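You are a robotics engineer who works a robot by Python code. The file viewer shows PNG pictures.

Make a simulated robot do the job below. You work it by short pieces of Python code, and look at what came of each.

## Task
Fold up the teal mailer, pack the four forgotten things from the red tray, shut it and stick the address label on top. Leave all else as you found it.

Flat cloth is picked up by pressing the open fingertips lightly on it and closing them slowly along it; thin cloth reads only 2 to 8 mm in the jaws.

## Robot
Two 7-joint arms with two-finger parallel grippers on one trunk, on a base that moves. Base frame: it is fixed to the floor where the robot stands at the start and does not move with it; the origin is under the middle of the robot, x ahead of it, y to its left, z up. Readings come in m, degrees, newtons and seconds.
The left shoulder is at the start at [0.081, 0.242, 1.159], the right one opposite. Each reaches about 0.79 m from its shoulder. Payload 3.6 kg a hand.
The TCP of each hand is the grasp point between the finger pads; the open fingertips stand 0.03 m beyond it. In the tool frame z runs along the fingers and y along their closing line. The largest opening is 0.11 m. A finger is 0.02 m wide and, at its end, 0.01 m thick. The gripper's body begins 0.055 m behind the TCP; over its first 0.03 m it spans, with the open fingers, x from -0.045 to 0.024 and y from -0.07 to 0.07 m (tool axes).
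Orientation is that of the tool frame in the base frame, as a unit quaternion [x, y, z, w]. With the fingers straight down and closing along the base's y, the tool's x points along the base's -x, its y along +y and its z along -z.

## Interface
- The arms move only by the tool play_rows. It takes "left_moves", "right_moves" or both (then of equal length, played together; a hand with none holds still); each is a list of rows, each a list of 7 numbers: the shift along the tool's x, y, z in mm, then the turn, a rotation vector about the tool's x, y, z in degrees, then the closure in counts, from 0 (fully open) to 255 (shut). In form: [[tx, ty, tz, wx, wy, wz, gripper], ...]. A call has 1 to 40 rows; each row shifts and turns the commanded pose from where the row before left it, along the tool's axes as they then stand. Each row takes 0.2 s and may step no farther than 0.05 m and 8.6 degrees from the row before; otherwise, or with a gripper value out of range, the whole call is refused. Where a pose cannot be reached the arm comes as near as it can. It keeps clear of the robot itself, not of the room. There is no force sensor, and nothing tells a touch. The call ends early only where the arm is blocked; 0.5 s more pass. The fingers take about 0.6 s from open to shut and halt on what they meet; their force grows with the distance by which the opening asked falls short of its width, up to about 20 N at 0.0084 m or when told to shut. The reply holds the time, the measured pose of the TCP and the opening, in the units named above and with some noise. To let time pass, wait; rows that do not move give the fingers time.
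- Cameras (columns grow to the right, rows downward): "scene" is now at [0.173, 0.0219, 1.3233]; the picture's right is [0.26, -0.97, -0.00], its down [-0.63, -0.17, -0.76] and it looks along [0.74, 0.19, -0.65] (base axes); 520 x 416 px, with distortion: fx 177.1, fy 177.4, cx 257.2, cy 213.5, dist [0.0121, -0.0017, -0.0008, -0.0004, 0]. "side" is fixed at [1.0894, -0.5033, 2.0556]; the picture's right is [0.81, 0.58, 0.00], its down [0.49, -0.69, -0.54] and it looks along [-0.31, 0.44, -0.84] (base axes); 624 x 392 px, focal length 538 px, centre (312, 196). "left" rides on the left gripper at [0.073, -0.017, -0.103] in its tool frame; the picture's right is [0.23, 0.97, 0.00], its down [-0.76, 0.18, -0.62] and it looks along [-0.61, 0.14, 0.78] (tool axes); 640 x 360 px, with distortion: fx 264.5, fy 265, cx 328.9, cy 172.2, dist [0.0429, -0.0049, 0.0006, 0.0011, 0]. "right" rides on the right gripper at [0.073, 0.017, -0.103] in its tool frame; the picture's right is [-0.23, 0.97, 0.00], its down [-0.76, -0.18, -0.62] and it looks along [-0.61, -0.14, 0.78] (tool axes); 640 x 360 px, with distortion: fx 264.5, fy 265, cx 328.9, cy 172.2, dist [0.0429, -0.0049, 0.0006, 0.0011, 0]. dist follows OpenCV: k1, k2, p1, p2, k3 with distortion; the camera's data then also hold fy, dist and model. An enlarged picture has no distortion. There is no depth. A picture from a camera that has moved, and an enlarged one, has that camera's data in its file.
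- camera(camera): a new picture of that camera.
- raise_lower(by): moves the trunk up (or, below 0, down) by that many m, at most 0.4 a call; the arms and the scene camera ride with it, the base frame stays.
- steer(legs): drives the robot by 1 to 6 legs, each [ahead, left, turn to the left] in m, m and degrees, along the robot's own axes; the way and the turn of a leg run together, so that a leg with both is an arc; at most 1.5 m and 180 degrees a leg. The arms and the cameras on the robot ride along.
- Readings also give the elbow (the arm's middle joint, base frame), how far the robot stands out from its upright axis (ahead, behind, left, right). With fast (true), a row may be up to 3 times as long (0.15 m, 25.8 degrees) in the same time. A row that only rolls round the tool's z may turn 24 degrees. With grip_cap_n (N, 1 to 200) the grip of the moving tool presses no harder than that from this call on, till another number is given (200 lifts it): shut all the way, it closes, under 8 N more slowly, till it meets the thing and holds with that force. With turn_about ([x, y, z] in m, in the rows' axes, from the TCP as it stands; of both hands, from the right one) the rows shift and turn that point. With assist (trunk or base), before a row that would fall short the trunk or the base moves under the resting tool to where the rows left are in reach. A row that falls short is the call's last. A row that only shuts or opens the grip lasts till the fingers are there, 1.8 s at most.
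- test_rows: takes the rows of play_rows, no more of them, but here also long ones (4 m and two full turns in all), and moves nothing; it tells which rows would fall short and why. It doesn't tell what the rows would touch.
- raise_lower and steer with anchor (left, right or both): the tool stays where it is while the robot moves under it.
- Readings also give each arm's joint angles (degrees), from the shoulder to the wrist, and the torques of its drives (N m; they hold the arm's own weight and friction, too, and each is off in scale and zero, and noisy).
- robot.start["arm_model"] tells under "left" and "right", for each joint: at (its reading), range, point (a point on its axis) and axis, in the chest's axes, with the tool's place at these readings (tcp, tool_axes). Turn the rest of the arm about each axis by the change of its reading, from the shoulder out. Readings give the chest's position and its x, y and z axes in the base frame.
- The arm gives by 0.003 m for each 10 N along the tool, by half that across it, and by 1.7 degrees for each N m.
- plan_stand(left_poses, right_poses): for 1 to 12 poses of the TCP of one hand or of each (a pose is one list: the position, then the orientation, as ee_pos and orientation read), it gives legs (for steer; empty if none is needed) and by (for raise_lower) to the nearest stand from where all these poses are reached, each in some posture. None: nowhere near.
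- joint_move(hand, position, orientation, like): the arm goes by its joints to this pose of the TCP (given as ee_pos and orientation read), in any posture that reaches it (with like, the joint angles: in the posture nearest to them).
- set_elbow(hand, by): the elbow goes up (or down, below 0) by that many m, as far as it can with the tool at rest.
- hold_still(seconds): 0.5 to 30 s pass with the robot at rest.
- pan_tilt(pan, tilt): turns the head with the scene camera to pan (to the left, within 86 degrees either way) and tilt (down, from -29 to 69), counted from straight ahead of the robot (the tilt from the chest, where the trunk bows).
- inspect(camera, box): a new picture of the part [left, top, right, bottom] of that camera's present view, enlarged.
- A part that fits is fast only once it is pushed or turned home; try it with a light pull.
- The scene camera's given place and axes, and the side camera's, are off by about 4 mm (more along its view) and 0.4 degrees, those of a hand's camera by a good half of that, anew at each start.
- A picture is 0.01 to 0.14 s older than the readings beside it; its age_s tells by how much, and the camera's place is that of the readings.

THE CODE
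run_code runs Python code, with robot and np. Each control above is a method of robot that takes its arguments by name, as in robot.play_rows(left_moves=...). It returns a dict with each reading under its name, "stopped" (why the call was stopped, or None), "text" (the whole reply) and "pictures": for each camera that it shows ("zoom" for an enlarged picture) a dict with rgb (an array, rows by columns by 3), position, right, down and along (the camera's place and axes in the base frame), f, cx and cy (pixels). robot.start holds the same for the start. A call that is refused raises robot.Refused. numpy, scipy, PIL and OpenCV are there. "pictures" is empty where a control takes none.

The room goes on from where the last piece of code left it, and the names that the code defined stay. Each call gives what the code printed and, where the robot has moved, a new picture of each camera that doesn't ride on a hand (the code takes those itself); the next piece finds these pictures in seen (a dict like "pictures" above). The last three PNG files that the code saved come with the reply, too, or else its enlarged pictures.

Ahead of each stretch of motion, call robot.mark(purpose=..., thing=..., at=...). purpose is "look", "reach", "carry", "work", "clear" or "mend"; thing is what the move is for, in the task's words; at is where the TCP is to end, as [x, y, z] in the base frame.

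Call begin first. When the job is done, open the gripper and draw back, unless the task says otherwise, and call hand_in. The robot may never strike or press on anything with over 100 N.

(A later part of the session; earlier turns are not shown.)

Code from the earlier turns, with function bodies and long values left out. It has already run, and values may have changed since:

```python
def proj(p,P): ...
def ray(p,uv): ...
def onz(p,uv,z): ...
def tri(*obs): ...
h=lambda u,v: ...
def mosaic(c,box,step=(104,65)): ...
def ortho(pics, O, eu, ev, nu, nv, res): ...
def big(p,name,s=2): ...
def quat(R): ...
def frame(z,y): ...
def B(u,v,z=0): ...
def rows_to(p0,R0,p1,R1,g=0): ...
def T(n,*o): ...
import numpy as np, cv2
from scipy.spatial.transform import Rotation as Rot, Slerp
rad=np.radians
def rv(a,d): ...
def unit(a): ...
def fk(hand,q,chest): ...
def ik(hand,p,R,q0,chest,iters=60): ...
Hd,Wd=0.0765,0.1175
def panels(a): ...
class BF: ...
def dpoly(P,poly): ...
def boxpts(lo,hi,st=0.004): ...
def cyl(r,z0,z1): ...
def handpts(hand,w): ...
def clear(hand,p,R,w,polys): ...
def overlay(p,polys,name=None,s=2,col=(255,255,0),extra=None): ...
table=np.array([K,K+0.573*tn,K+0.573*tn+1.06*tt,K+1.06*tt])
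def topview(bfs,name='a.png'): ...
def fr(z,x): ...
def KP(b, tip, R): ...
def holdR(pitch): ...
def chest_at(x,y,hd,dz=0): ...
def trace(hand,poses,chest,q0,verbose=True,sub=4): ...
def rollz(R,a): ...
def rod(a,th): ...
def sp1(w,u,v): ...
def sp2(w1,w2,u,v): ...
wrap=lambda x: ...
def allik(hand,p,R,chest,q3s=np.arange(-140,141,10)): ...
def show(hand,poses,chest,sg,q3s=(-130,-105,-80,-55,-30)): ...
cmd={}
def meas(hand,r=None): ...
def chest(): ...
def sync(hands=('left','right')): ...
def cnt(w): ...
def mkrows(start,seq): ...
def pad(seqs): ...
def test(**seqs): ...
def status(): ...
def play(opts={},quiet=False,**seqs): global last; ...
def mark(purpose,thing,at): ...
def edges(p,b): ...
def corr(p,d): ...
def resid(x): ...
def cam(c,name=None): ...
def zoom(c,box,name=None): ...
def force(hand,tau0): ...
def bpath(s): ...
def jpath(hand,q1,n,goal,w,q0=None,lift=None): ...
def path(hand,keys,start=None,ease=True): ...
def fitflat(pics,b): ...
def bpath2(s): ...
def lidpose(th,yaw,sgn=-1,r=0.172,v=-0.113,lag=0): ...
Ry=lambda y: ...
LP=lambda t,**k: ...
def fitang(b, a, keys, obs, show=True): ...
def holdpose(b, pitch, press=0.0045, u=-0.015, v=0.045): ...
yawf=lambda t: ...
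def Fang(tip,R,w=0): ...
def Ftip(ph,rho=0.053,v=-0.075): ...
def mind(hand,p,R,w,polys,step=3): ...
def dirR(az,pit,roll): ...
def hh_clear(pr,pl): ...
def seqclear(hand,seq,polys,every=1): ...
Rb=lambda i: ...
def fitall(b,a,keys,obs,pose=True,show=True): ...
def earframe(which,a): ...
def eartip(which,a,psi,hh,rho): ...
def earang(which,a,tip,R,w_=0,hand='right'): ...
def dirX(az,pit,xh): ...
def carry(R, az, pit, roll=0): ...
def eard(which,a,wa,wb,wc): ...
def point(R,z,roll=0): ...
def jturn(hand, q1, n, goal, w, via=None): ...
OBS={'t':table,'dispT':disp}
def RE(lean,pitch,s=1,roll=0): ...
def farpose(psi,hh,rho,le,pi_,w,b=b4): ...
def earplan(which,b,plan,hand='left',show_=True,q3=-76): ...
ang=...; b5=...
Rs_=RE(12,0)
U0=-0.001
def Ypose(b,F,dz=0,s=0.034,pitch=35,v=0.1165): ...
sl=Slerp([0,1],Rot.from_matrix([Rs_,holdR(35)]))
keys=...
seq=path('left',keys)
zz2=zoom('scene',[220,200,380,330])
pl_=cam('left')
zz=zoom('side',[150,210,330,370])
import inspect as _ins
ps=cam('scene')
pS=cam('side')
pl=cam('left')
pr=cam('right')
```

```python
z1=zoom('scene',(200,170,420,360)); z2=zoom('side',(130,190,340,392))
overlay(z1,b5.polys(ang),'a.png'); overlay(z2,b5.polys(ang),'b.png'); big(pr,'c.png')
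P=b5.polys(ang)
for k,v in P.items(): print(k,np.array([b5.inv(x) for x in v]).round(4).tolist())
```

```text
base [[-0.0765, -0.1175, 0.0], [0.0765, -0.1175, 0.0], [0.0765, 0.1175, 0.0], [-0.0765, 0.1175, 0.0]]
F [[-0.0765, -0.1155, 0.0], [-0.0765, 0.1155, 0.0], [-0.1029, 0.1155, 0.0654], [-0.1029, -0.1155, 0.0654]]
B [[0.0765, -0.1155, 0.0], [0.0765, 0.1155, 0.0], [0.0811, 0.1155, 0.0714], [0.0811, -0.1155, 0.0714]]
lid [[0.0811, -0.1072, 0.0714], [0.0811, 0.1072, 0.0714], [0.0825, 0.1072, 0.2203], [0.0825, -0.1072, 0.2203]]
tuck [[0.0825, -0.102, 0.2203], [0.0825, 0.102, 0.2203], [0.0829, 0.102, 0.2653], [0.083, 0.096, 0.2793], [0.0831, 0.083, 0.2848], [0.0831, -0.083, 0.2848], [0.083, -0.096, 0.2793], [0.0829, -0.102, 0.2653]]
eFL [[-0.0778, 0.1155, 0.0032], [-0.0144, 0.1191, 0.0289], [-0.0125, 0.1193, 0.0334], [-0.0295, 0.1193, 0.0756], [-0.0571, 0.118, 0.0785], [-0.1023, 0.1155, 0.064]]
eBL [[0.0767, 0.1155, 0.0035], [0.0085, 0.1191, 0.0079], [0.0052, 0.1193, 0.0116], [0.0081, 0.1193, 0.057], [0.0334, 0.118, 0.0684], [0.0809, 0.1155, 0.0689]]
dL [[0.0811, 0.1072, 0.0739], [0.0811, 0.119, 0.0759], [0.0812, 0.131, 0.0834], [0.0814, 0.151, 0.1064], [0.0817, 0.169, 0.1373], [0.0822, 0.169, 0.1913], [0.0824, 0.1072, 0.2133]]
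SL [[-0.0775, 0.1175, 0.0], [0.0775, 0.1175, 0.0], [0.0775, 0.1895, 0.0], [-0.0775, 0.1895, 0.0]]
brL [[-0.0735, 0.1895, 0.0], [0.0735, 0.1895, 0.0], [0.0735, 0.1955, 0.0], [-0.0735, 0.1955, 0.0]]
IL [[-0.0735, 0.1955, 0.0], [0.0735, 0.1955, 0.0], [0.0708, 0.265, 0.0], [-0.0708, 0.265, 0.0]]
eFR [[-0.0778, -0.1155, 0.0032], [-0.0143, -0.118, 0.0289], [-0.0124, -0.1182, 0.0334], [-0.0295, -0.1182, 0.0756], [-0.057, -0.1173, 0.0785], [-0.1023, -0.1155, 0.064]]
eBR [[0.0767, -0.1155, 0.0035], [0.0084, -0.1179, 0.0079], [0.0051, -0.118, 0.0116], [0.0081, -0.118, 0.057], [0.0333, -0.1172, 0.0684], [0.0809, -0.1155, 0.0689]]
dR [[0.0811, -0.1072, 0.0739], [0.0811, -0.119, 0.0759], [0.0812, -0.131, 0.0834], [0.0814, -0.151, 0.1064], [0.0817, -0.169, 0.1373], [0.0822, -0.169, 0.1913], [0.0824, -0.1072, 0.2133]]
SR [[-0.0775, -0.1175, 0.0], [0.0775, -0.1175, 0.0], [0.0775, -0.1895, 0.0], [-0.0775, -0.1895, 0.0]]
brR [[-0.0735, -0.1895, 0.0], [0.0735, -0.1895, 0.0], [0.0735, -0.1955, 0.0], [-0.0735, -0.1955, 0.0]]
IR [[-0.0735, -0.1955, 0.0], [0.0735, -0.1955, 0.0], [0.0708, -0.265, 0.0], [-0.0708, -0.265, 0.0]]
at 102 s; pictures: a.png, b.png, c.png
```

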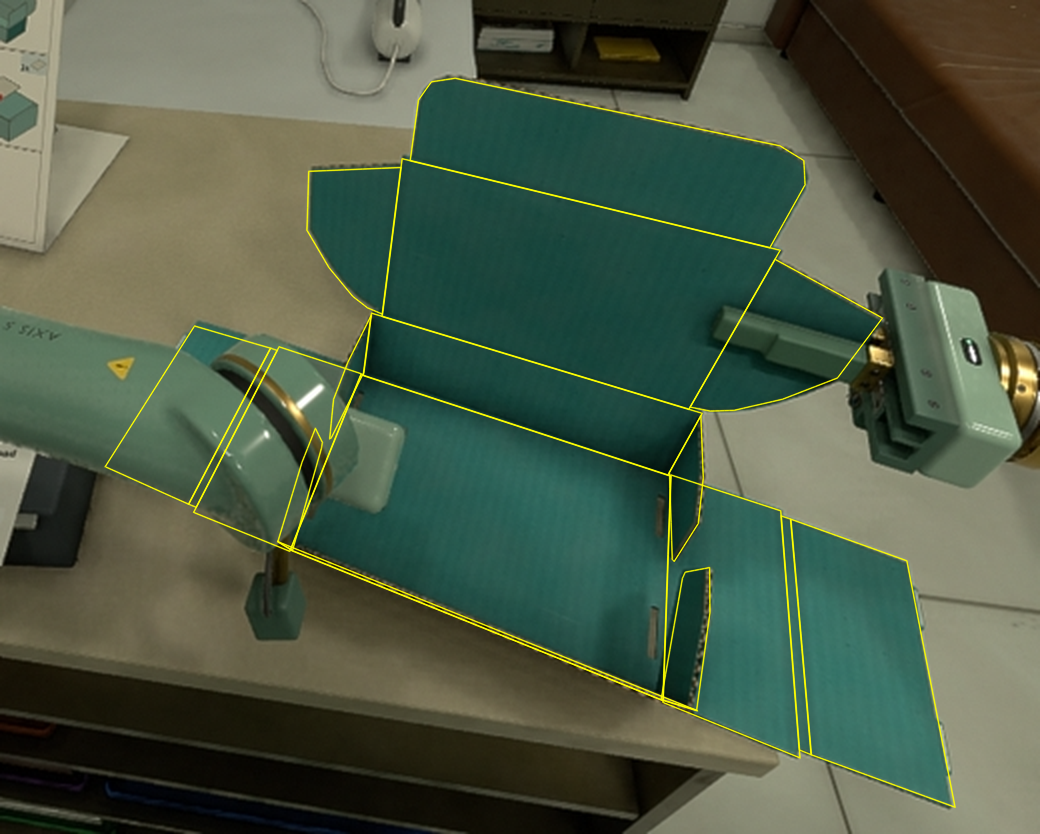

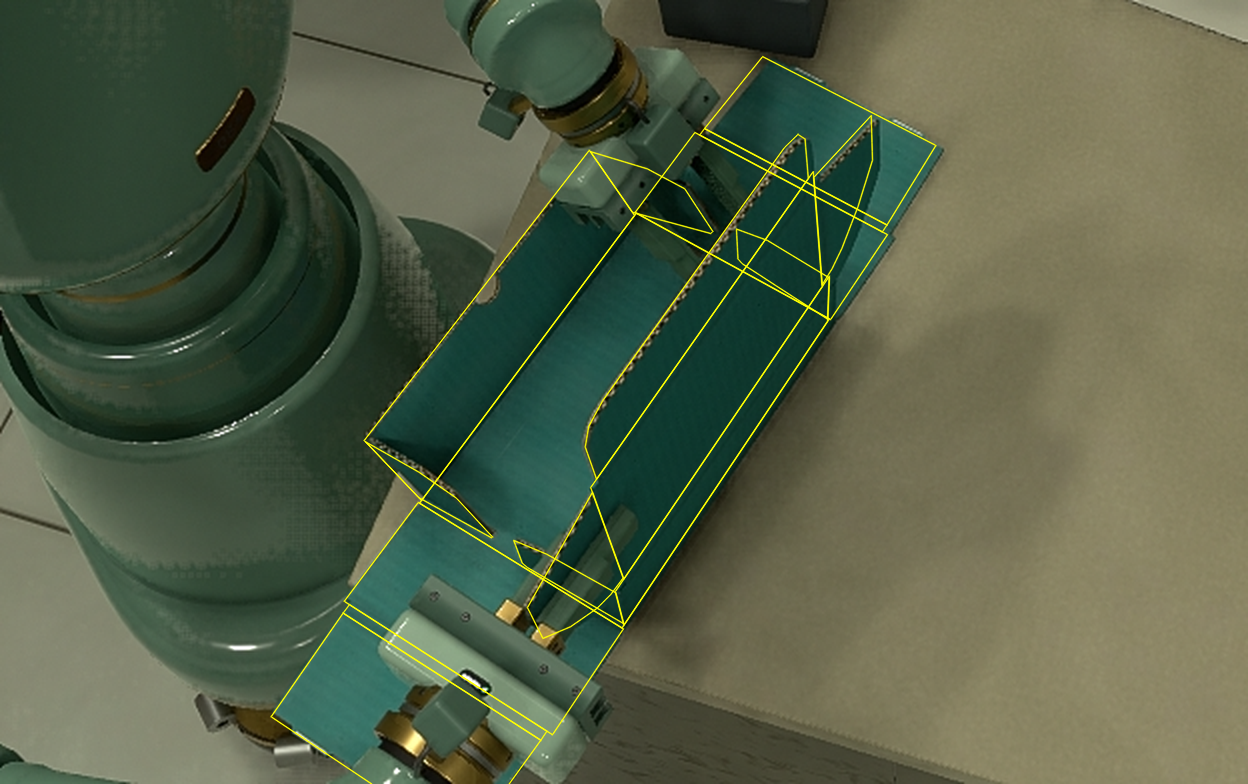

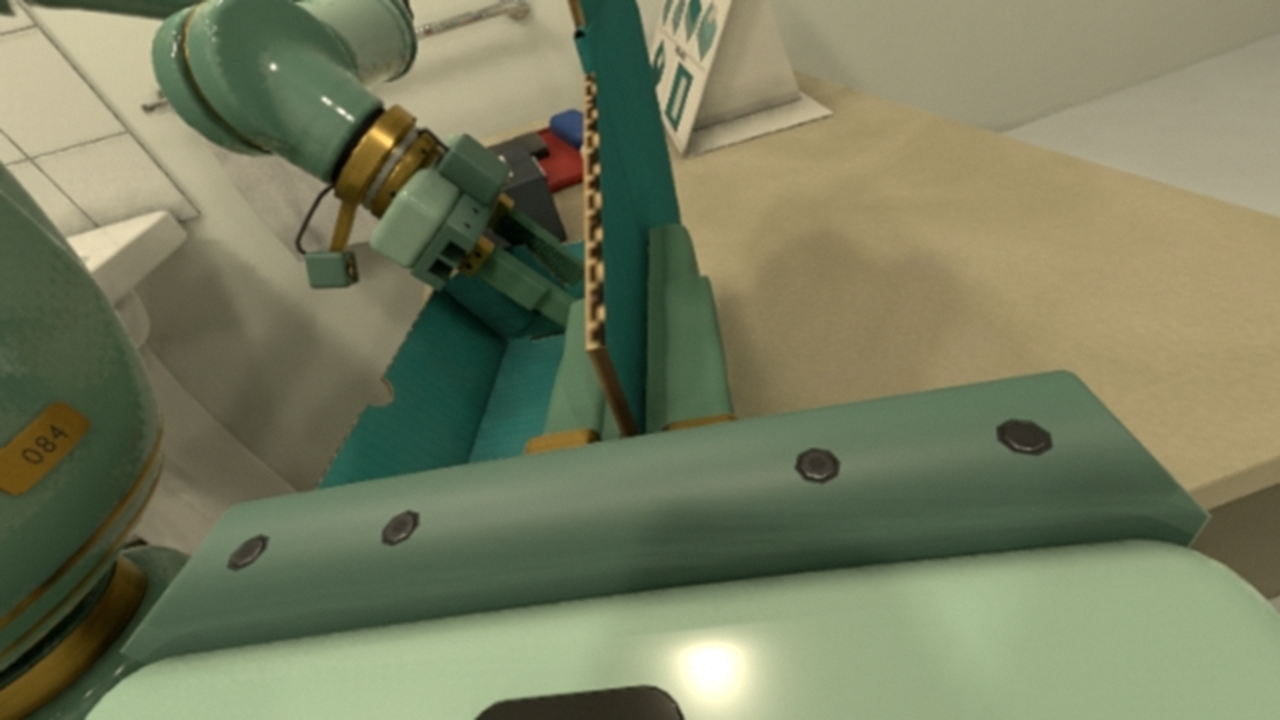

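```python
obs=[(z2,'IL',2,h(943,149)),(z2,'IL',3,h(771,61)),(z2,'SL',2,h(895,239)),(z2,'F',3,h(366,438)),(z2,'SR',3,h(345,602)),
(z1,'IR',3,h(955,806)),(z1,'IR',2,h(907,561)),(z1,'IL',2,h(197,322)),(pl,'IL',2,h(943,343)),(pl,'F',2,h(812,183)),(z1,'eFR',3,h(709,569)),(z1,'eBR',2,h(675,559)),(z1,'dL',5,h(310,170)),(z1,'lid',3,h(779,251)),(z1,'lid',2,h(403,157))]
b6,ang6=fitall(b5,ang,['F','B','lid','eFR','eBR'],obs)
overlay(pl,b6.polys(ang6),'c.png')
for F in (68,75,82,86,89,90):
    p,R=Ypose(b6,F); tip=b6.inv(p+0.03*R[:,2]); print(F,p.round(4),tip.round(4))
print('now tip',b6.inv(meas['left'][0]+0.03*meas['left'][1][:,2]).round(4), b6.inv(cmd['left'][0]+0.03*cmd['left'][1][:,2]).round(4))
```

```text
[ 0.6415 -0.1918  4.3831] {'F': 64.6, 'B': 86.4, 'lid': 4.0, 'eFR': 88.5, 'eBR': 87.5} res mm [-0.8 -0.  -1.3 -1.4 -1.6 -0.7 -1.7  0.4  1.2 -0.4 -1.4 -0.8  0.2 -0.8
  0.4  0.1 -2.9  0.3  0.8  0.7 -0.   0.1 -0.   0.   0.5 -0.3  1.7 -0.1
  0.3  0.6]
68 [ 0.6139 -0.0771  0.8449] [-0.0015  0.1165  0.0173]
75 [ 0.6229 -0.0764  0.8435] [0.0075 0.1165 0.016 ]
82 [ 0.6317 -0.0757  0.8411] [0.0163 0.1165 0.0135]
86 [ 0.6365 -0.0753  0.8392] [0.0212 0.1165 0.0116]
89 [ 0.6401 -0.0751  0.8376] [0.0247 0.1165 0.01  ]
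90 [ 0.6412 -0.075   0.837 ] [0.0259 0.1165 0.0094]
Traceback (most recent call last):
  File "code78", line 8, in <module>
    print('now tip',b6.inv(meas['left'][0]+0.03*meas['left'][1][:,2]).round(4), b6.inv(cmd['left'][0]+0.03*cmd['left'][1][:,2]).round(4))
                           ~~~~^^^^^^^^
TypeError: 'function' object is not subscriptable
at 102 s; pictures: c.png
```

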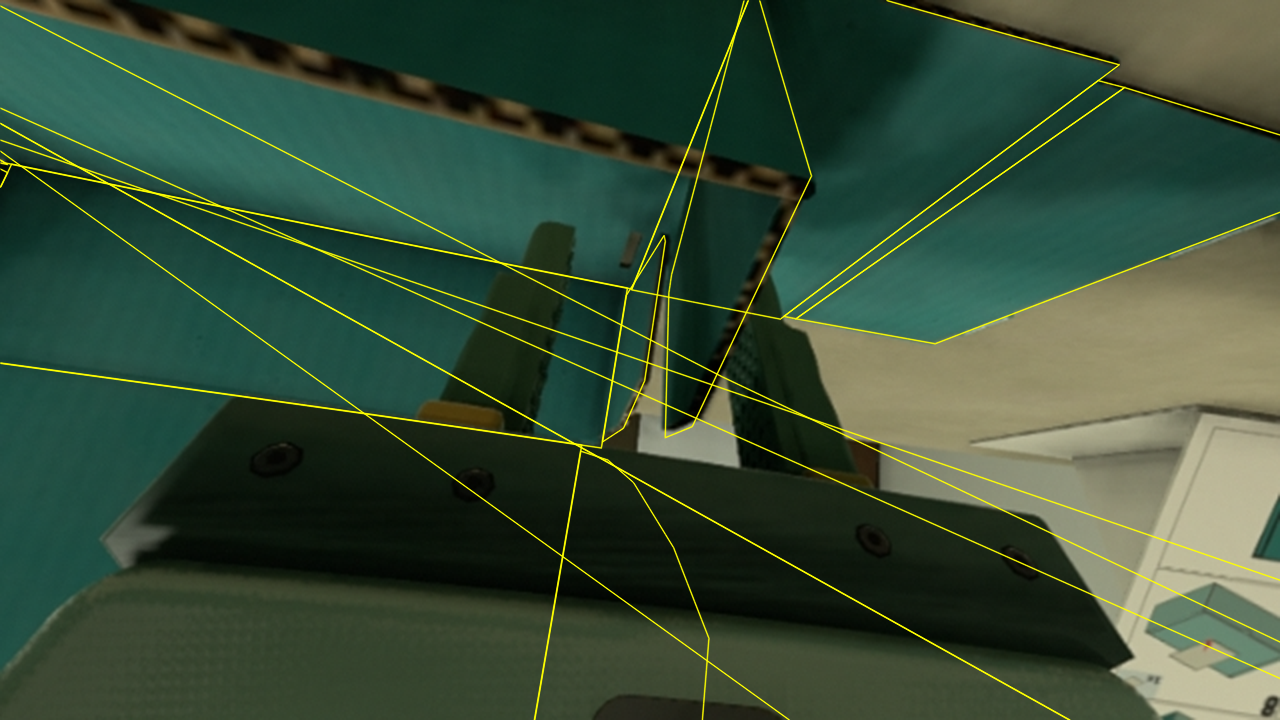

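```python
print(meas('left'))
ang=ang6
w=cmd['left'][2]; print(w)
keys=[(*Ypose(b6,66,0.004),w,2),(*Ypose(b6,75,0.002),w,2),(*Ypose(b6,83,0.002),w,2),(*Ypose(b6,88,0.002),w,2)]
sq=path('left',keys)
print(len(sq)); r=test(left=sq); 
```

```text
(array([ 0.6089, -0.0777,  0.8557]), array([[-8.19169240e-01, -8.59098494e-02,  5.67081347e-01],
       [-7.04257722e-02,  9.96302847e-01,  4.92021144e-02],
       [-5.69211707e-01,  3.67716858e-04, -8.22190913e-01]]))
0.044
8
left_moves 8 max step 7 mm 0.3 deg
every row is in reach
at 102 s; pictures: scene, side
```

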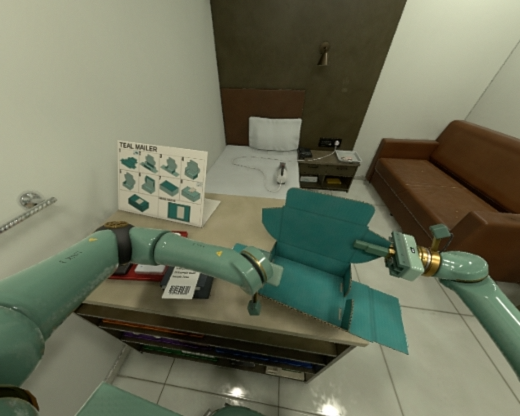

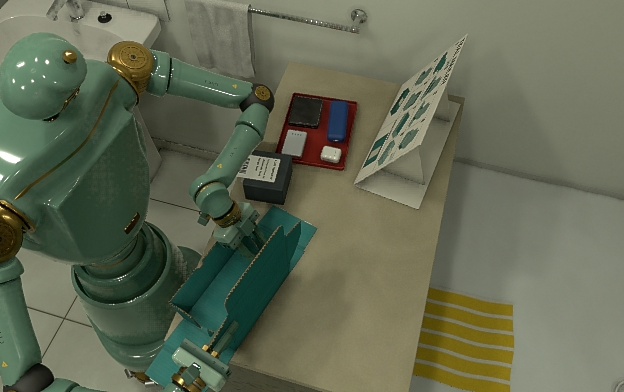

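```python
mark('work','front wall of the teal mailer',sq[-1][0])
play(left=sq)
z1=zoom('scene',(200,170,420,360)); z2=zoom('side',(130,190,340,392)); pl=cam('left')
a2={**ang,'F':88}
overlay(z1,b6.polys(a2),'a.png'); overlay(z2,b6.polys(a2),'b.png'); overlay(pl,b6.polys(a2),'c.png')
p,R=meas('left'); print(b6.inv(p+0.03*R[:,2]).round(4))
```

```text
t 103.4 stopped: None chest [0.2341, -0.231, 1.162]
left [ 0.6387 -0.0757  0.8378] err mm [-0.2 -0.5 -2.4] deg [0.  0.5 0.1] w 0.0444 q [72, 29, -90, 114, 57, -97, 111] tau [18.02, -0.15, 5.37, 0.95, -0.85, -0.17, 0.08]
right [ 0.7306 -0.3084  0.962 ] err mm [-1.  -0.8  0.5] deg [-0.1 -0.1  0. ] w 0.0026 q [37, 39, -25, 86, -71, 77, -104] tau [11.22, 4.14, 3.74, 4.0, 0.06, 0.1, 0.0]
[0.0231 0.116  0.0101]
at 103 s; pictures: scene, side, a.png, b.png, c.png
```

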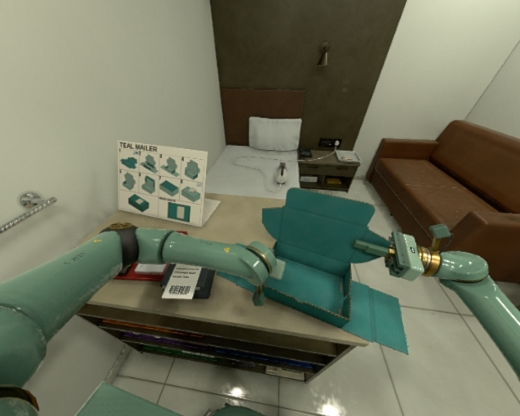

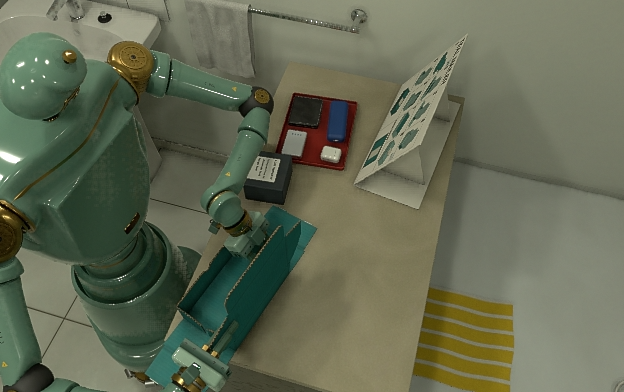

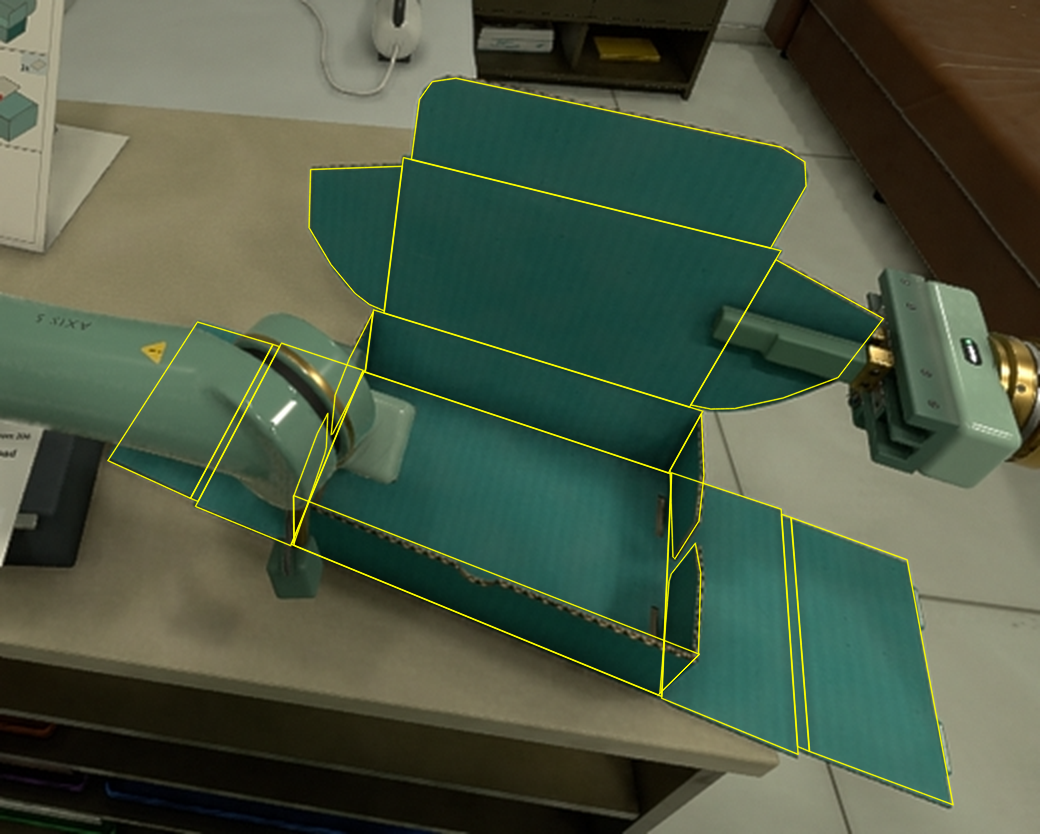

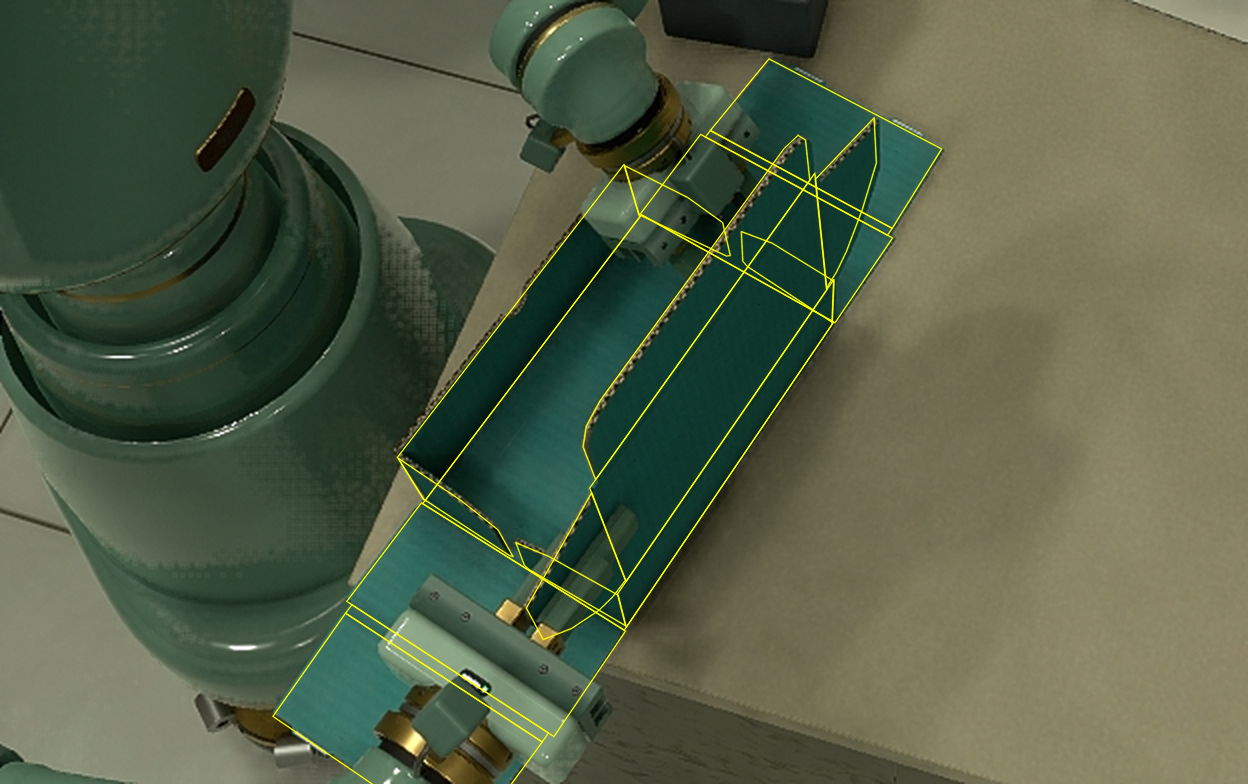

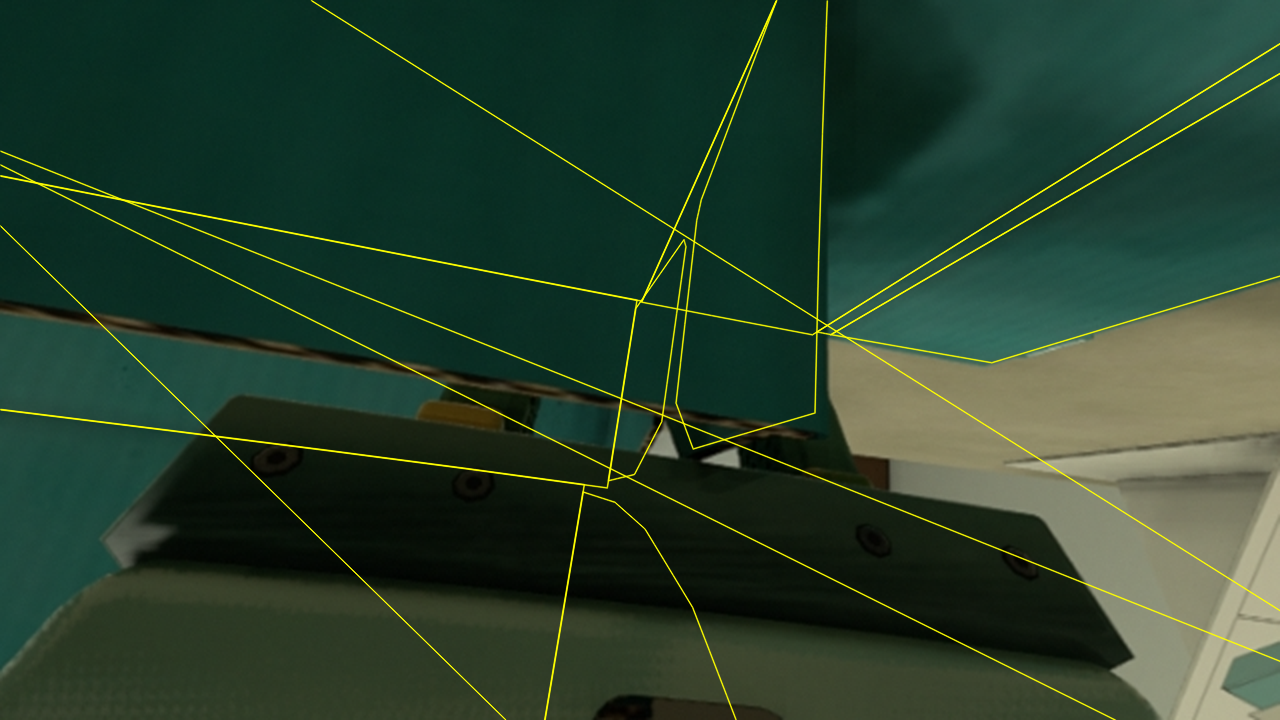

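```python
pR,RR,wR=cmd['right']; pL,RL,wL=cmd['left']
tgt=Ypose(b6,89.5,0.002,v=0.1160)
sr=path('right',[(pR-0.004*b6.R[:,0],RR,wR,2),(pR-0.004*b6.R[:,0],RR,wR,4)])
sl=path('left',[(*tgt,0.03,2),(*tgt,0.0,3),(*tgt,0.0,1)])
print(len(sr),len(sl),[round(s[2],3) for s in sl], wR)
mark('work','left ears of the teal mailer',tgt[0])
play(left=sl,right=sr)
z1=zoom('scene',(200,170,420,360)); z2=zoom('side',(130,190,340,392)); pr=cam('right')
a2={**ang,'F':88,'B':89,'lid':1,'eFL':90,'eBL':90}
overlay(z1,b6.polys(a2),'a.png'); overlay(z2,b6.polys(a2),'b.png'); big(zoom('right',(180,60,380,200)),'c.png')
p,R=meas('left'); print(b6.inv(p+0.03*R[:,2]).round(4))
```

```text
6 6 [np.float64(0.037), 0.03, np.float64(0.02), np.float64(0.01), 0.0, 0.0] 0
t 105.1 stopped: None chest [0.2342, -0.231, 1.162]
left [ 0.6408 -0.0752  0.8374] err mm [ 0.1  0.3 -1.9] deg [ 0.1  0.3 -0. ] w 0.0025 q [72, 29, -90, 113, 57, -97, 111] tau [15.8, 0.48, 4.34, 1.43, -0.31, -0.04, 0.13]
right [ 0.727  -0.3078  0.9642] err mm [-0.6  0.1  2.7] deg [ 0.  -0.2 -0. ] w 0.0026 q [36, 39, -24, 86, -70, 77, -104] tau [10.49, 5.05, 3.9, 3.82, 0.09, 0.12, 0.1]
[0.0253 0.1163 0.0097]
at 105 s; pictures: scene, side, a.png, b.png, c.png
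```

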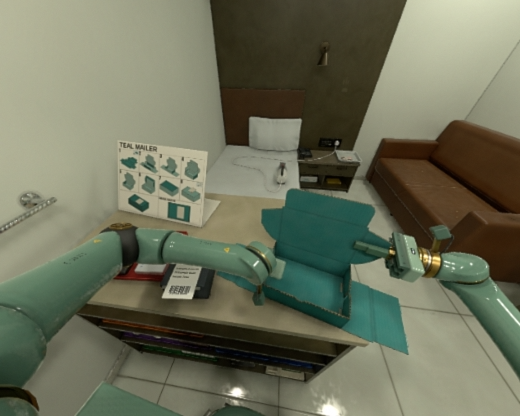

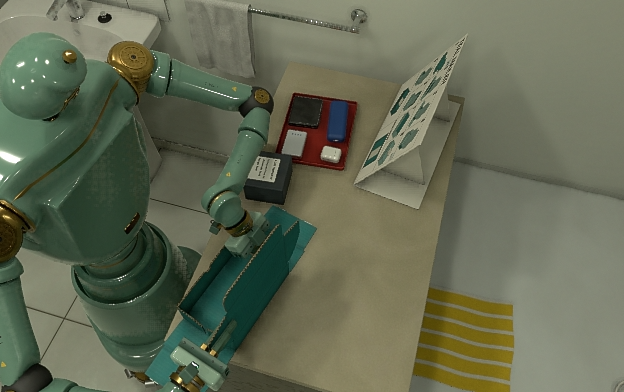

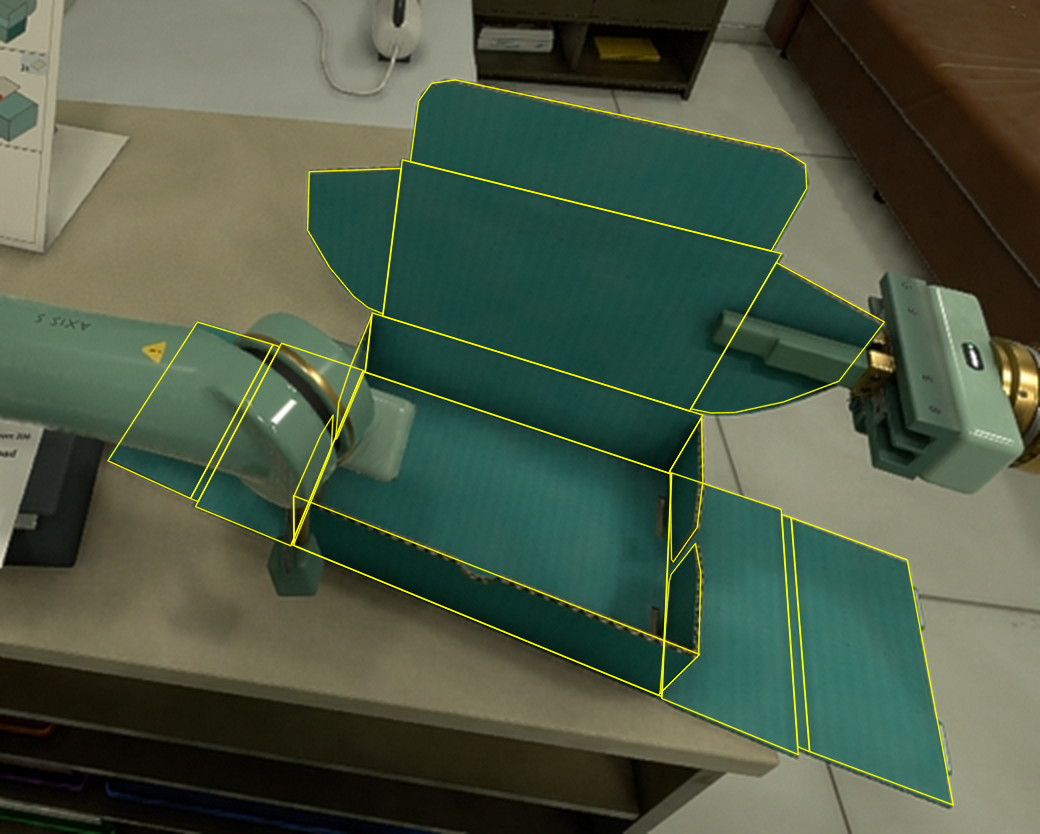

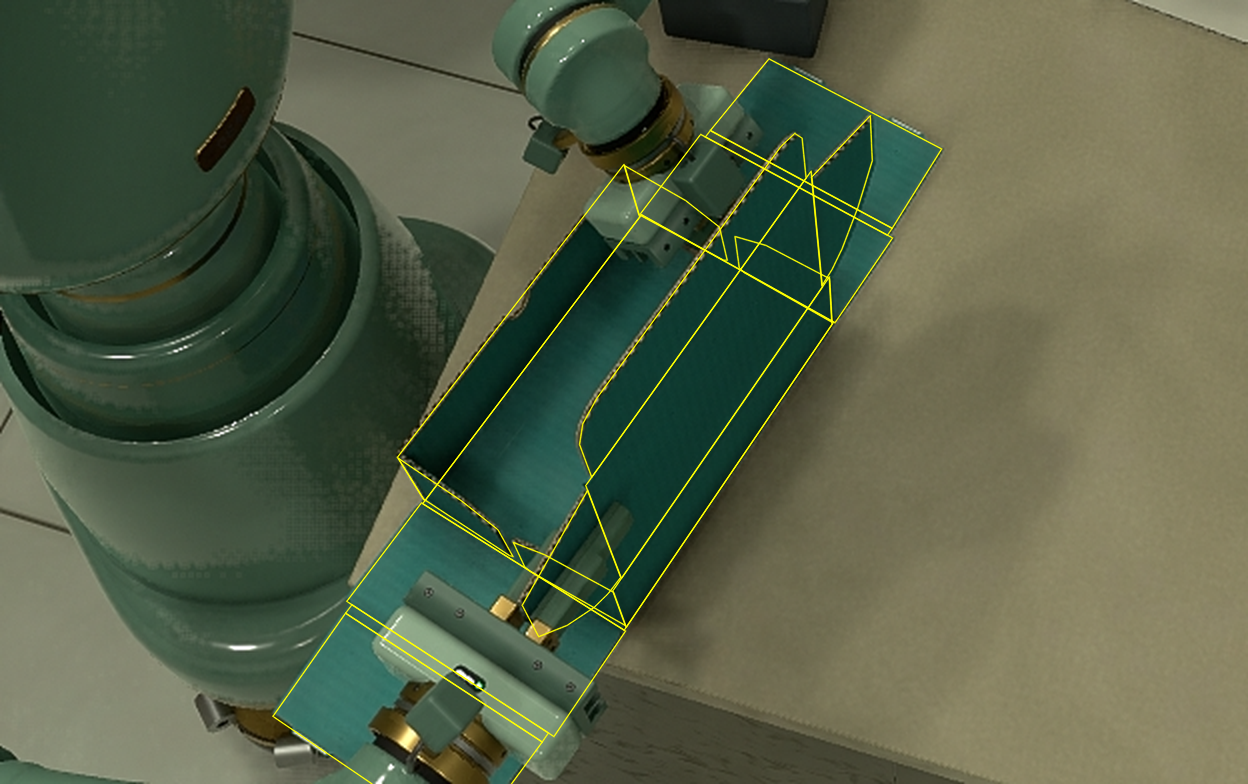

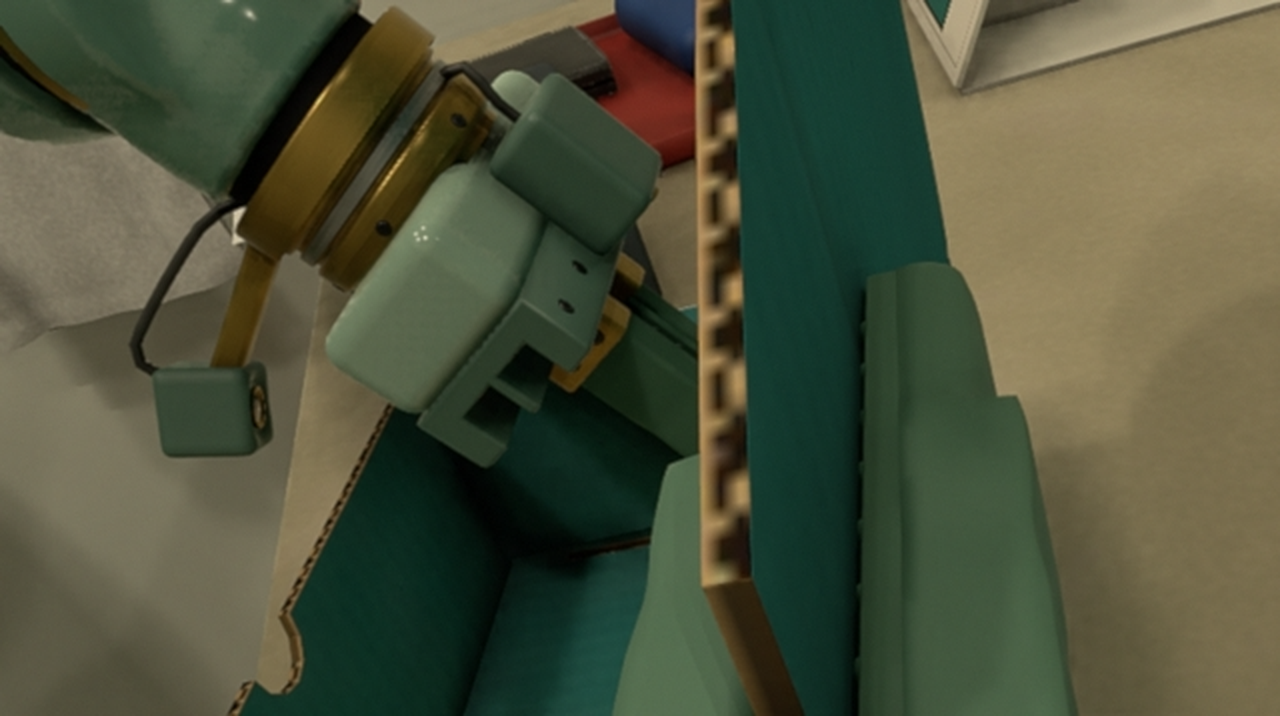

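```python
ang={**ang,'F':88,'B':88.5,'lid':1.5,'eFL':90,'eBL':90}
for hnd in ('left','right'):
    am=robot.start['arm_model'][hnd]
    js=am['joints'] if 'joints' in am else am
    try: print(hnd,[j['range'] for j in js])
    except Exception as e: print(am)
f_,b_=handpts('right',0.04)
print(f_.min(0),f_.max(0),b_.min(0),b_.max(0))
for zz in (0.03,0.02,0.0,-0.02,-0.04):
    m=np.abs(f_[:,2]-zz)<0.004
    if m.any(): print(zz,np.abs(f_[m,1]).min().round(4),np.abs(f_[m,1]).max().round(4),f_[m,0].min().round(4),f_[m,0].max().round(4))
def SWR(phi,pitch,cs,s=-1):
    # s=-1 right side wall (hand points to +v at phi=0); cs=+1 camera forward, -1 toward robot
    z0=np.array([0,-s*np.cos(rad(phi)),-np.sin(rad(phi))]); z=z0*np.cos(rad(pitch))+np.array([1,0,0])*np.sin(rad(pitch))
    return fr(z,[cs,0,0])
def SWP(b,Tv,Tz,phi,pitch,cs,w,u=0.0,s=-1,off=0.005):
    # T = point on inner fingertip, off from its pad face; Tv is distance from box middle (positive)
    R=SWR(phi,pitch,cs,s); n=np.array([0,-s*np.sin(rad(phi)),np.cos(rad(phi))])
    tip=np.array([u,s*Tv,Tz])-n*(w/2+off)
    return (*KP(b,tip,R),w)
ch=chest()
for cs in (1,-1):
  for pit in (0,20):
    print('cs',cs,'pitch',pit)
    for (Tv,Tz,phi) in ((0.245,-0.015,30),(0.21,0.095,35),(0.12,0.135,45),(0.076,0.087,65),(0.11,0.033,90)):
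        p,R,w=SWP(b6,Tv,Tz,phi,pit,cs,0.045)
        S=allik('right',p,R,ch,q3s=np.array([-50,-25,0,25,50,75]))
        print('  ',(Tv,Tz,phi),[np.round(q).astype(int).tolist() for q in S][:8])
```

```text
{'at': [104.86, 38.37, -82.93, 93.24, 137.98, -124.27, 98.96], 'range': [[-66.0, 170.0], [-23.0, 147.0], [-147.0, 147.0], [2.0, 144.0], [-164.0, 164.0], [-164.0, 164.0], [-172.0, 172.0]], 'point': [[0.0193, 0.1737, 0.0002], [0.0193, 0.2417, 0.0002], [0.0902, 0.2998, 0.019], [0.2721, 0.4127, 0.0711], [0.343, 0.3546, 0.1019], [0.4448, 0.1956, 0.1539], [0.4543, 0.1956, 0.0997]], 'axis': [[0.0, -1.0, 0.0], [-0.257, 0.0, 0.9664], [-0.7577, -0.6207, -0.2015], [0.3289, -0.0964, -0.9394], [-0.52, 0.8119, -0.2654], [-0.9286, 0.1343, 0.3459], [-0.1717, 0.0002, 0.9852]], 'slides': [False, False, False, False, False, False, False], 'tcp': [0.4775, 0.1956, -0.0333], 'tool_axes': [[-0.9852, -0.0007, -0.1717], [-0.0006, 1.0, -0.0003], [0.1717, -0.0002, -0.9852]]}
{'at': [124.46, 36.84, -101.06, 114.13, -102.99, 103.8, -137.89], 'range': [[-66.0, 170.0], [-23.0, 147.0], [-147.0, 147.0], [2.0, 144.0], [-164.0, 164.0], [-164.0, 164.0], [-172.0, 172.0]], 'point': [[0.0193, -0.1737, 0.0002], [0.0193, -0.2417, 0.0002], [0.081, -0.2978, 0.0426], [0.2424, -0.4059, 0.1467], [0.2921, -0.3238, 0.1585], [0.3454, -0.1354, 0.1535], [0.3548, -0.1354, 0.0993]], 'axis': [[0.0, -1.0, 0.0], [0.5663, 0.0, -0.8242], [0.6596, -0.5995, 0.4533], [-0.4611, 0.1535, 0.874], [0.2721, 0.9619, -0.0254], [-0.4868, 0.642, -0.5923], [0.171, -0.0002, -0.9853]], 'slides': [False, False, False, False, False, False, False], 'tcp': [0.3779, -0.1355, -0.0337], 'tool_axes': [[-0.9853, -0.0004, -0.171], [-0.0004, 1.0, -0.0003], [0.171, -0.0002, -0.9853]]}
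[-0.01  -0.036 -0.055] [0.01  0.036 0.03 ] [-0.04784472 -0.066      -0.235     ] [ 0.103  0.066 -0.055]
0.03 0.02 0.03 -0.01 0.01
0.02 0.02 0.03 -0.01 0.01
0.0 0.02 0.036 -0.01 0.01
-0.02 0.02 0.036 -0.01 0.01
-0.04 0.02 0.036 -0.01 0.01
cs 1 pitch 0
Traceback (most recent call last):
  File "code82", line 29, in <module>
    print('  ',(Tv,Tz,phi),[np.round(q).astype(int).tolist() for q in S][:8])
                            ~~~~~~~~^^^
ValueError: setting an array element with a sequence. The requested array has an inhomogeneous shape after 1 dimensions. The detected shape was (2,) + inhomogeneous part.
at 105 s; pictures: none, as the robot has not moved
```

```python
print(S[:2])
def iks(hand,p,R,ch,q3s,sg=None):
    S=allik(hand,p,R,ch,q3s=np.array(q3s)); out=[]
    for s in S:
        q=[x for x in s if np.ndim(x)==1 and len(x)==7][0]
        if sg is None or np.sign(q[5])==sg: out.append(np.round(q).astype(int).tolist())
    return out
for cs in (1,-1):
  for pit in (0,20):
    print('cs',cs,'pitch',pit)
    for (Tv,Tz,phi) in ((0.245,-0.015,30),(0.21,0.095,35),(0.12,0.135,45),(0.076,0.087,65),(0.11,0.033,90)):
        p,R,w=SWP(b6,Tv,Tz,phi,pit,cs,0.045)
        print('  ',(Tv,Tz,phi),iks('right',p,R,ch,[-80,-50,-25],1))
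```

```text
[(array([  31.97944081,   63.33603525,  -50.        ,   78.68511654,
        157.24746188,  -72.89196158, -177.23609389]), array([ 0.43456871, -0.71039174,  1.01780042])), (array([ 31.97944081,  63.33603525, -50.        ,  78.68511654,
       -63.30843823,  72.89728992, -37.778429  ]), array([ 0.43456871, -0.71039174,  1.01780042]))]
cs 1 pitch 0
   (0.245, -0.015, 30) [[52, 67, -80, 79, -45, 66, -45], [32, 63, -50, 79, -63, 73, -38], [19, 55, -25, 79, -84, 84, -34]]
   (0.21, 0.095, 35) [[66, 78, -80, 102, -57, 60, -16], [41, 75, -50, 102, -68, 66, -11], [24, 67, -25, 102, -82, 76, -8]]
   (0.12, 0.135, 45) [[78, 69, -80, 115, -84, 58, 24], [53, 65, -50, 115, -97, 71, 24], [36, 53, -25, 115, -113, 91, 19]]
   (0.076, 0.087, 65) [[79, 54, -80, 115, -116, 78, 44], [56, 46, -50, 115, -134, 100, 32], [40, 30, -25, 115, -165, 132, 8]]
   (0.11, 0.033, 90) [[76, 43, -80, 111, -143, 110, 39], [53, 35, -50, 111, -177, 141, 10]]
cs 1 pitch 20
   (0.245, -0.015, 30) [[43, 75, -80, 95, -12, 35, -59], [19, 72, -50, 95, -31, 37, -45], [3, 64, -25, 95, -55, 44, -31]]
   (0.21, 0.095, 35) [[58, 87, -80, 118, -46, 24, -9], [29, 86, -50, 118, -52, 26, -5], [7, 83, -25, 118, -61, 29, 0]]
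   (0.12, 0.135, 45) [[72, 76, -80, 131, -117, 38, 62], [45, 73, -50, 131, -119, 48, 56], [25, 63, -25, 131, -125, 63, 46]]
   (0.076, 0.087, 65) [[73, 57, -80, 131, -147, 74, 68], [47, 50, -50, 131, -156, 92, 50], [29, 32, -25, 131, -176, 117, 21]]
   (0.11, 0.033, 90) [[70, 46, -80, 126, -169, 110, 49], [44, 37, -50, 126, 166, 132, 19], [25, 16, -25, 126, 123, 158, -30]]
cs -1 pitch 0
   (0.245, -0.015, 30) [[52, 67, -80, 79, -45, 66, 135], [32, 63, -50, 79, -63, 73, 142], [19, 55, -25, 79, -84, 84, 146]]
   (0.21, 0.095, 35) [[66, 78, -80, 102, -57, 60, 164], [41, 75, -50, 102, -68, 66, 169], [24, 67, -25, 102, -82, 76, 172]]
   (0.12, 0.135, 45) [[78, 69, -80, 115, -84, 58, -156], [53, 65, -50, 115, -97, 71, -156], [36, 53, -25, 115, -113, 91, -161]]
   (0.076, 0.087, 65) [[79, 54, -80, 115, -116, 78, -136], [56, 46, -50, 115, -134, 100, -148], [40, 30, -25, 115, -165, 132, -172]]
   (0.11, 0.033, 90) [[76, 43, -80, 111, -143, 110, -141], [53, 35, -50, 111, -177, 141, -170]]
cs -1 pitch 20
   (0.245, -0.015, 30) [[43, 75, -80, 95, -12, 35, 121], [19, 72, -50, 95, -31, 37, 135], [3, 65, -25, 95, -55, 44, 149]]
   (0.21, 0.095, 35) [[58, 87, -80, 118, -46, 24, 171], [29, 86, -50, 118, -52, 26, 175], [7, 83, -25, 118, -61, 29, -180]]
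   (0.12, 0.135, 45) [[72, 76, -80, 131, -117, 38, -118], [45, 73, -50, 131, -119, 48, -124], [25, 63, -25, 131, -125, 63, -134]]
   (0.076, 0.087, 65) [[73, 57, -80, 131, -147, 74, -112], [48, 50, -50, 131, -156, 92, -130], [29, 32, -25, 131, -176, 117, -159]]
   (0.11, 0.033, 90) [[70, 46, -80, 126, -169, 110, -131], [44, 37, -50, 126, 165, 132, -161], [25, 16, -25, 126, 123, 158, 150]]
at 105 s; pictures: none, as the robot has not moved
```

```python
pR,RR,_=cmd['right']; W=0.046; U=-0.012; PT=13
def arc(th,r=0.13): return 0.1185+r*np.cos(rad(th)),-0.001+r*np.sin(rad(th))
keys=[(pR,RR,0.03,2),(pR+b6.d(0,-0.085,0.0) if False else pR-0.09*b6.R[:,1]-0.004*b6.R[:,0],RR,W,3),
 (*SWP(b6,0.305,0.045,33,PT,1,W,U,off=0.01),9),(*SWP(b6,0.285,-0.014,33,PT,1,W,U,off=0.01),2),(*SWP(b6,0.247,-0.022,33,PT,1,W,U,off=0.01),2)]
s1=path('right',keys)
k2=[(*SWP(b6,*arc(th),ph,PT,1,W,U,off=0.01),2) for th,ph in ((12,33),(32,34),(52,37),(72,41),(89,45))]
s2=path('right',k2,start=s1[-1])
def rollT(psi,rho): return 0.114-rho*np.sin(rad(psi))+0.006*np.cos(rad(psi)),0.073+rho*np.cos(rad(psi))+0.001*np.sin(rad(psi))
k3=[(*SWP(b6,*rollT(ps_,rh),ph,PT,1,W,U,off=of),2) for ps_,rh,ph,of in ((25,0.056,52,0.01),(50,0.052,59,0.01),(72,0.046,65,0.008),(92,0.042,70,0.003))]
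s3=path('right',k3,start=s2[-1])
k4=[(*SWP(b6,0.078,0.053,75,PT,1,0.044,U,off=0),2),(*SWP(b6,0.092,0.036,82,PT,1,0.03,U,off=0),2),(*SWP(b6,0.1105,0.028,88,PT,1,0.011,U,off=0),2)]
s4=path('right',k4,start=s3[-1])
print(len(s1),len(s2),len(s3),len(s4))
P=b6.polys(ang); 
seqclear('right',s1,{**{k:P[k] for k in ('dR','lid','IR','SR','F','eBR','eFR')},'table':table if 'table' in globals() else None})
seqclear('right',s2+s3+s4,{k:P[k] for k in ('dR','lid','F','B','eBR','eFR')})
r=test(right=s1+s2)
for s in (s2[-1],s3[-1],s4[-1]): print(iks('right',s[0],s[1],ch,[-95,-80,-65,-50,-25],1), hh_clear(s,cmd['left']).round(3))
```

```text
26 10 8 6
0:dR.5/dR.9 1:dR.13/dR.9 2:dR.15/dR.29 3:dR.17/dR.69 4:dR.23/dR.98 5:dR.33/dR.113 6:dR.45/IR.116 7:dR.58/IR.118 8:dR.70/IR.121 9:dR.82/IR.125 10:dR.95/IR.130 11:dR.106/IR.134 12:IR.100/IR.139 13:IR.93/IR.143 14:IR.87/IR.146 15:IR.82/IR.148 16:IR.78/IR.149 17:IR.75/IR.148 18:IR.73/IR.147 19:IR.70/IR.143 20:IR.65/IR.138 21:IR.56/IR.131 22:IR.34/IR.110 23:IR.24/IR.89 24:IR.16/IR.68 25:IR.3/IR.51
0:eFR.129/dR.173 1:eFR.128/dR.165 2:eFR.122/dR.157 3:eFR.111/dR.147 4:eFR.100/dR.135 5:eFR.88/dR.121 6:eFR.77/dR.107 7:eFR.67/dR.96 8:eFR.57/dR.90 9:eFR.48/dR.76 10:eFR.40/dR.63 11:eFR.32/dR.49 12:eFR.24/dR.38 13:eFR.15/dR.29 14:eFR.8/dR.23 15:eFR.3/dR.19 16:eFR.1/dR.17 17:eFR.0/dR.17 18:eFR.2/dR.17 19:eFR.3/dR.17 20:eFR.3/dR.17 21:eFR.4/dR.17 22:eFR.5/dR.17 23:eFR.4/dR.17
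right_moves 36 max step 40 mm 8.0 deg
every row is in reach
[[85, 76, -95, 128, -99, 37, 47], [72, 76, -80, 128, -102, 41, 46], [58, 75, -65, 128, -104, 46, 45], [45, 73, -50, 128, -107, 51, 43], [26, 63, -25, 128, -116, 66, 36]] 0.169
[[88, 53, -95, 127, -137, 73, 69], [75, 53, -80, 127, -142, 82, 61], [62, 50, -65, 127, -148, 92, 53], [49, 45, -50, 127, -157, 104, 42], [31, 26, -25, 127, 173, 134, 7]] 0.114
[[84, 44, -95, 122, -151, 97, 61], [71, 43, -80, 122, -160, 108, 50], [58, 40, -65, 122, -172, 121, 36], [46, 34, -50, 122, 170, 135, 18]] 0.103
at 105 s; pictures: scene, side
```

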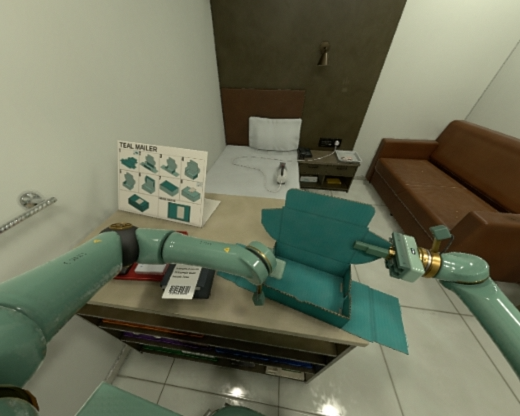

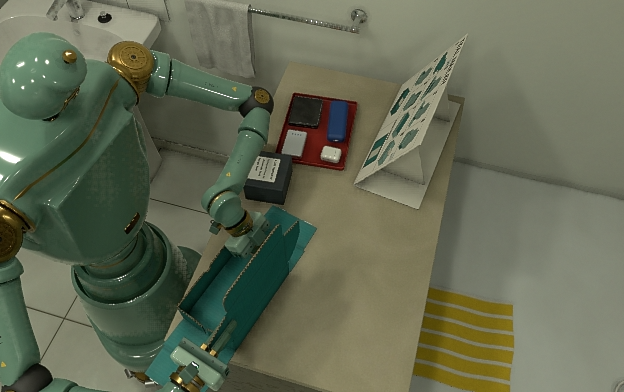

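```python
mark('reach','right side wall of the teal mailer',s1[-1][0])
play(right=s1)
z1=zoom('scene',(200,170,440,380)); z2=zoom('side',(130,190,340,392)); pr=cam('right')
overlay(z1,b6.polys(ang),'a.png'); overlay(z2,b6.polys(ang),'b.png'); overlay(pr,b6.polys(ang),'c.png')
```

```text
t 111.2 stopped: None chest [0.2341, -0.2313, 1.162]
left [ 0.6408 -0.0757  0.8373] err mm [ 0.1 -0.2 -2. ] deg [ 0.1  0.2 -0. ] w 0.0025 q [71, 29, -90, 113, 56, -96, 111] tau [15.85, 0.3, 4.65, 1.28, -0.42, 0.08, 0.22]
right [ 0.6443 -0.4825  0.7703] err mm [-0.6 -0.6  1.1] deg [-0.2  0.2  0. ] w 0.0461 q [6, 65, -27, 92, -64, 53, -29] tau [6.61, 9.26, 5.71, 3.74, 0.7, 0.26, 0.04]
at 111 s; pictures: scene, side, a.png, b.png, c.png
```

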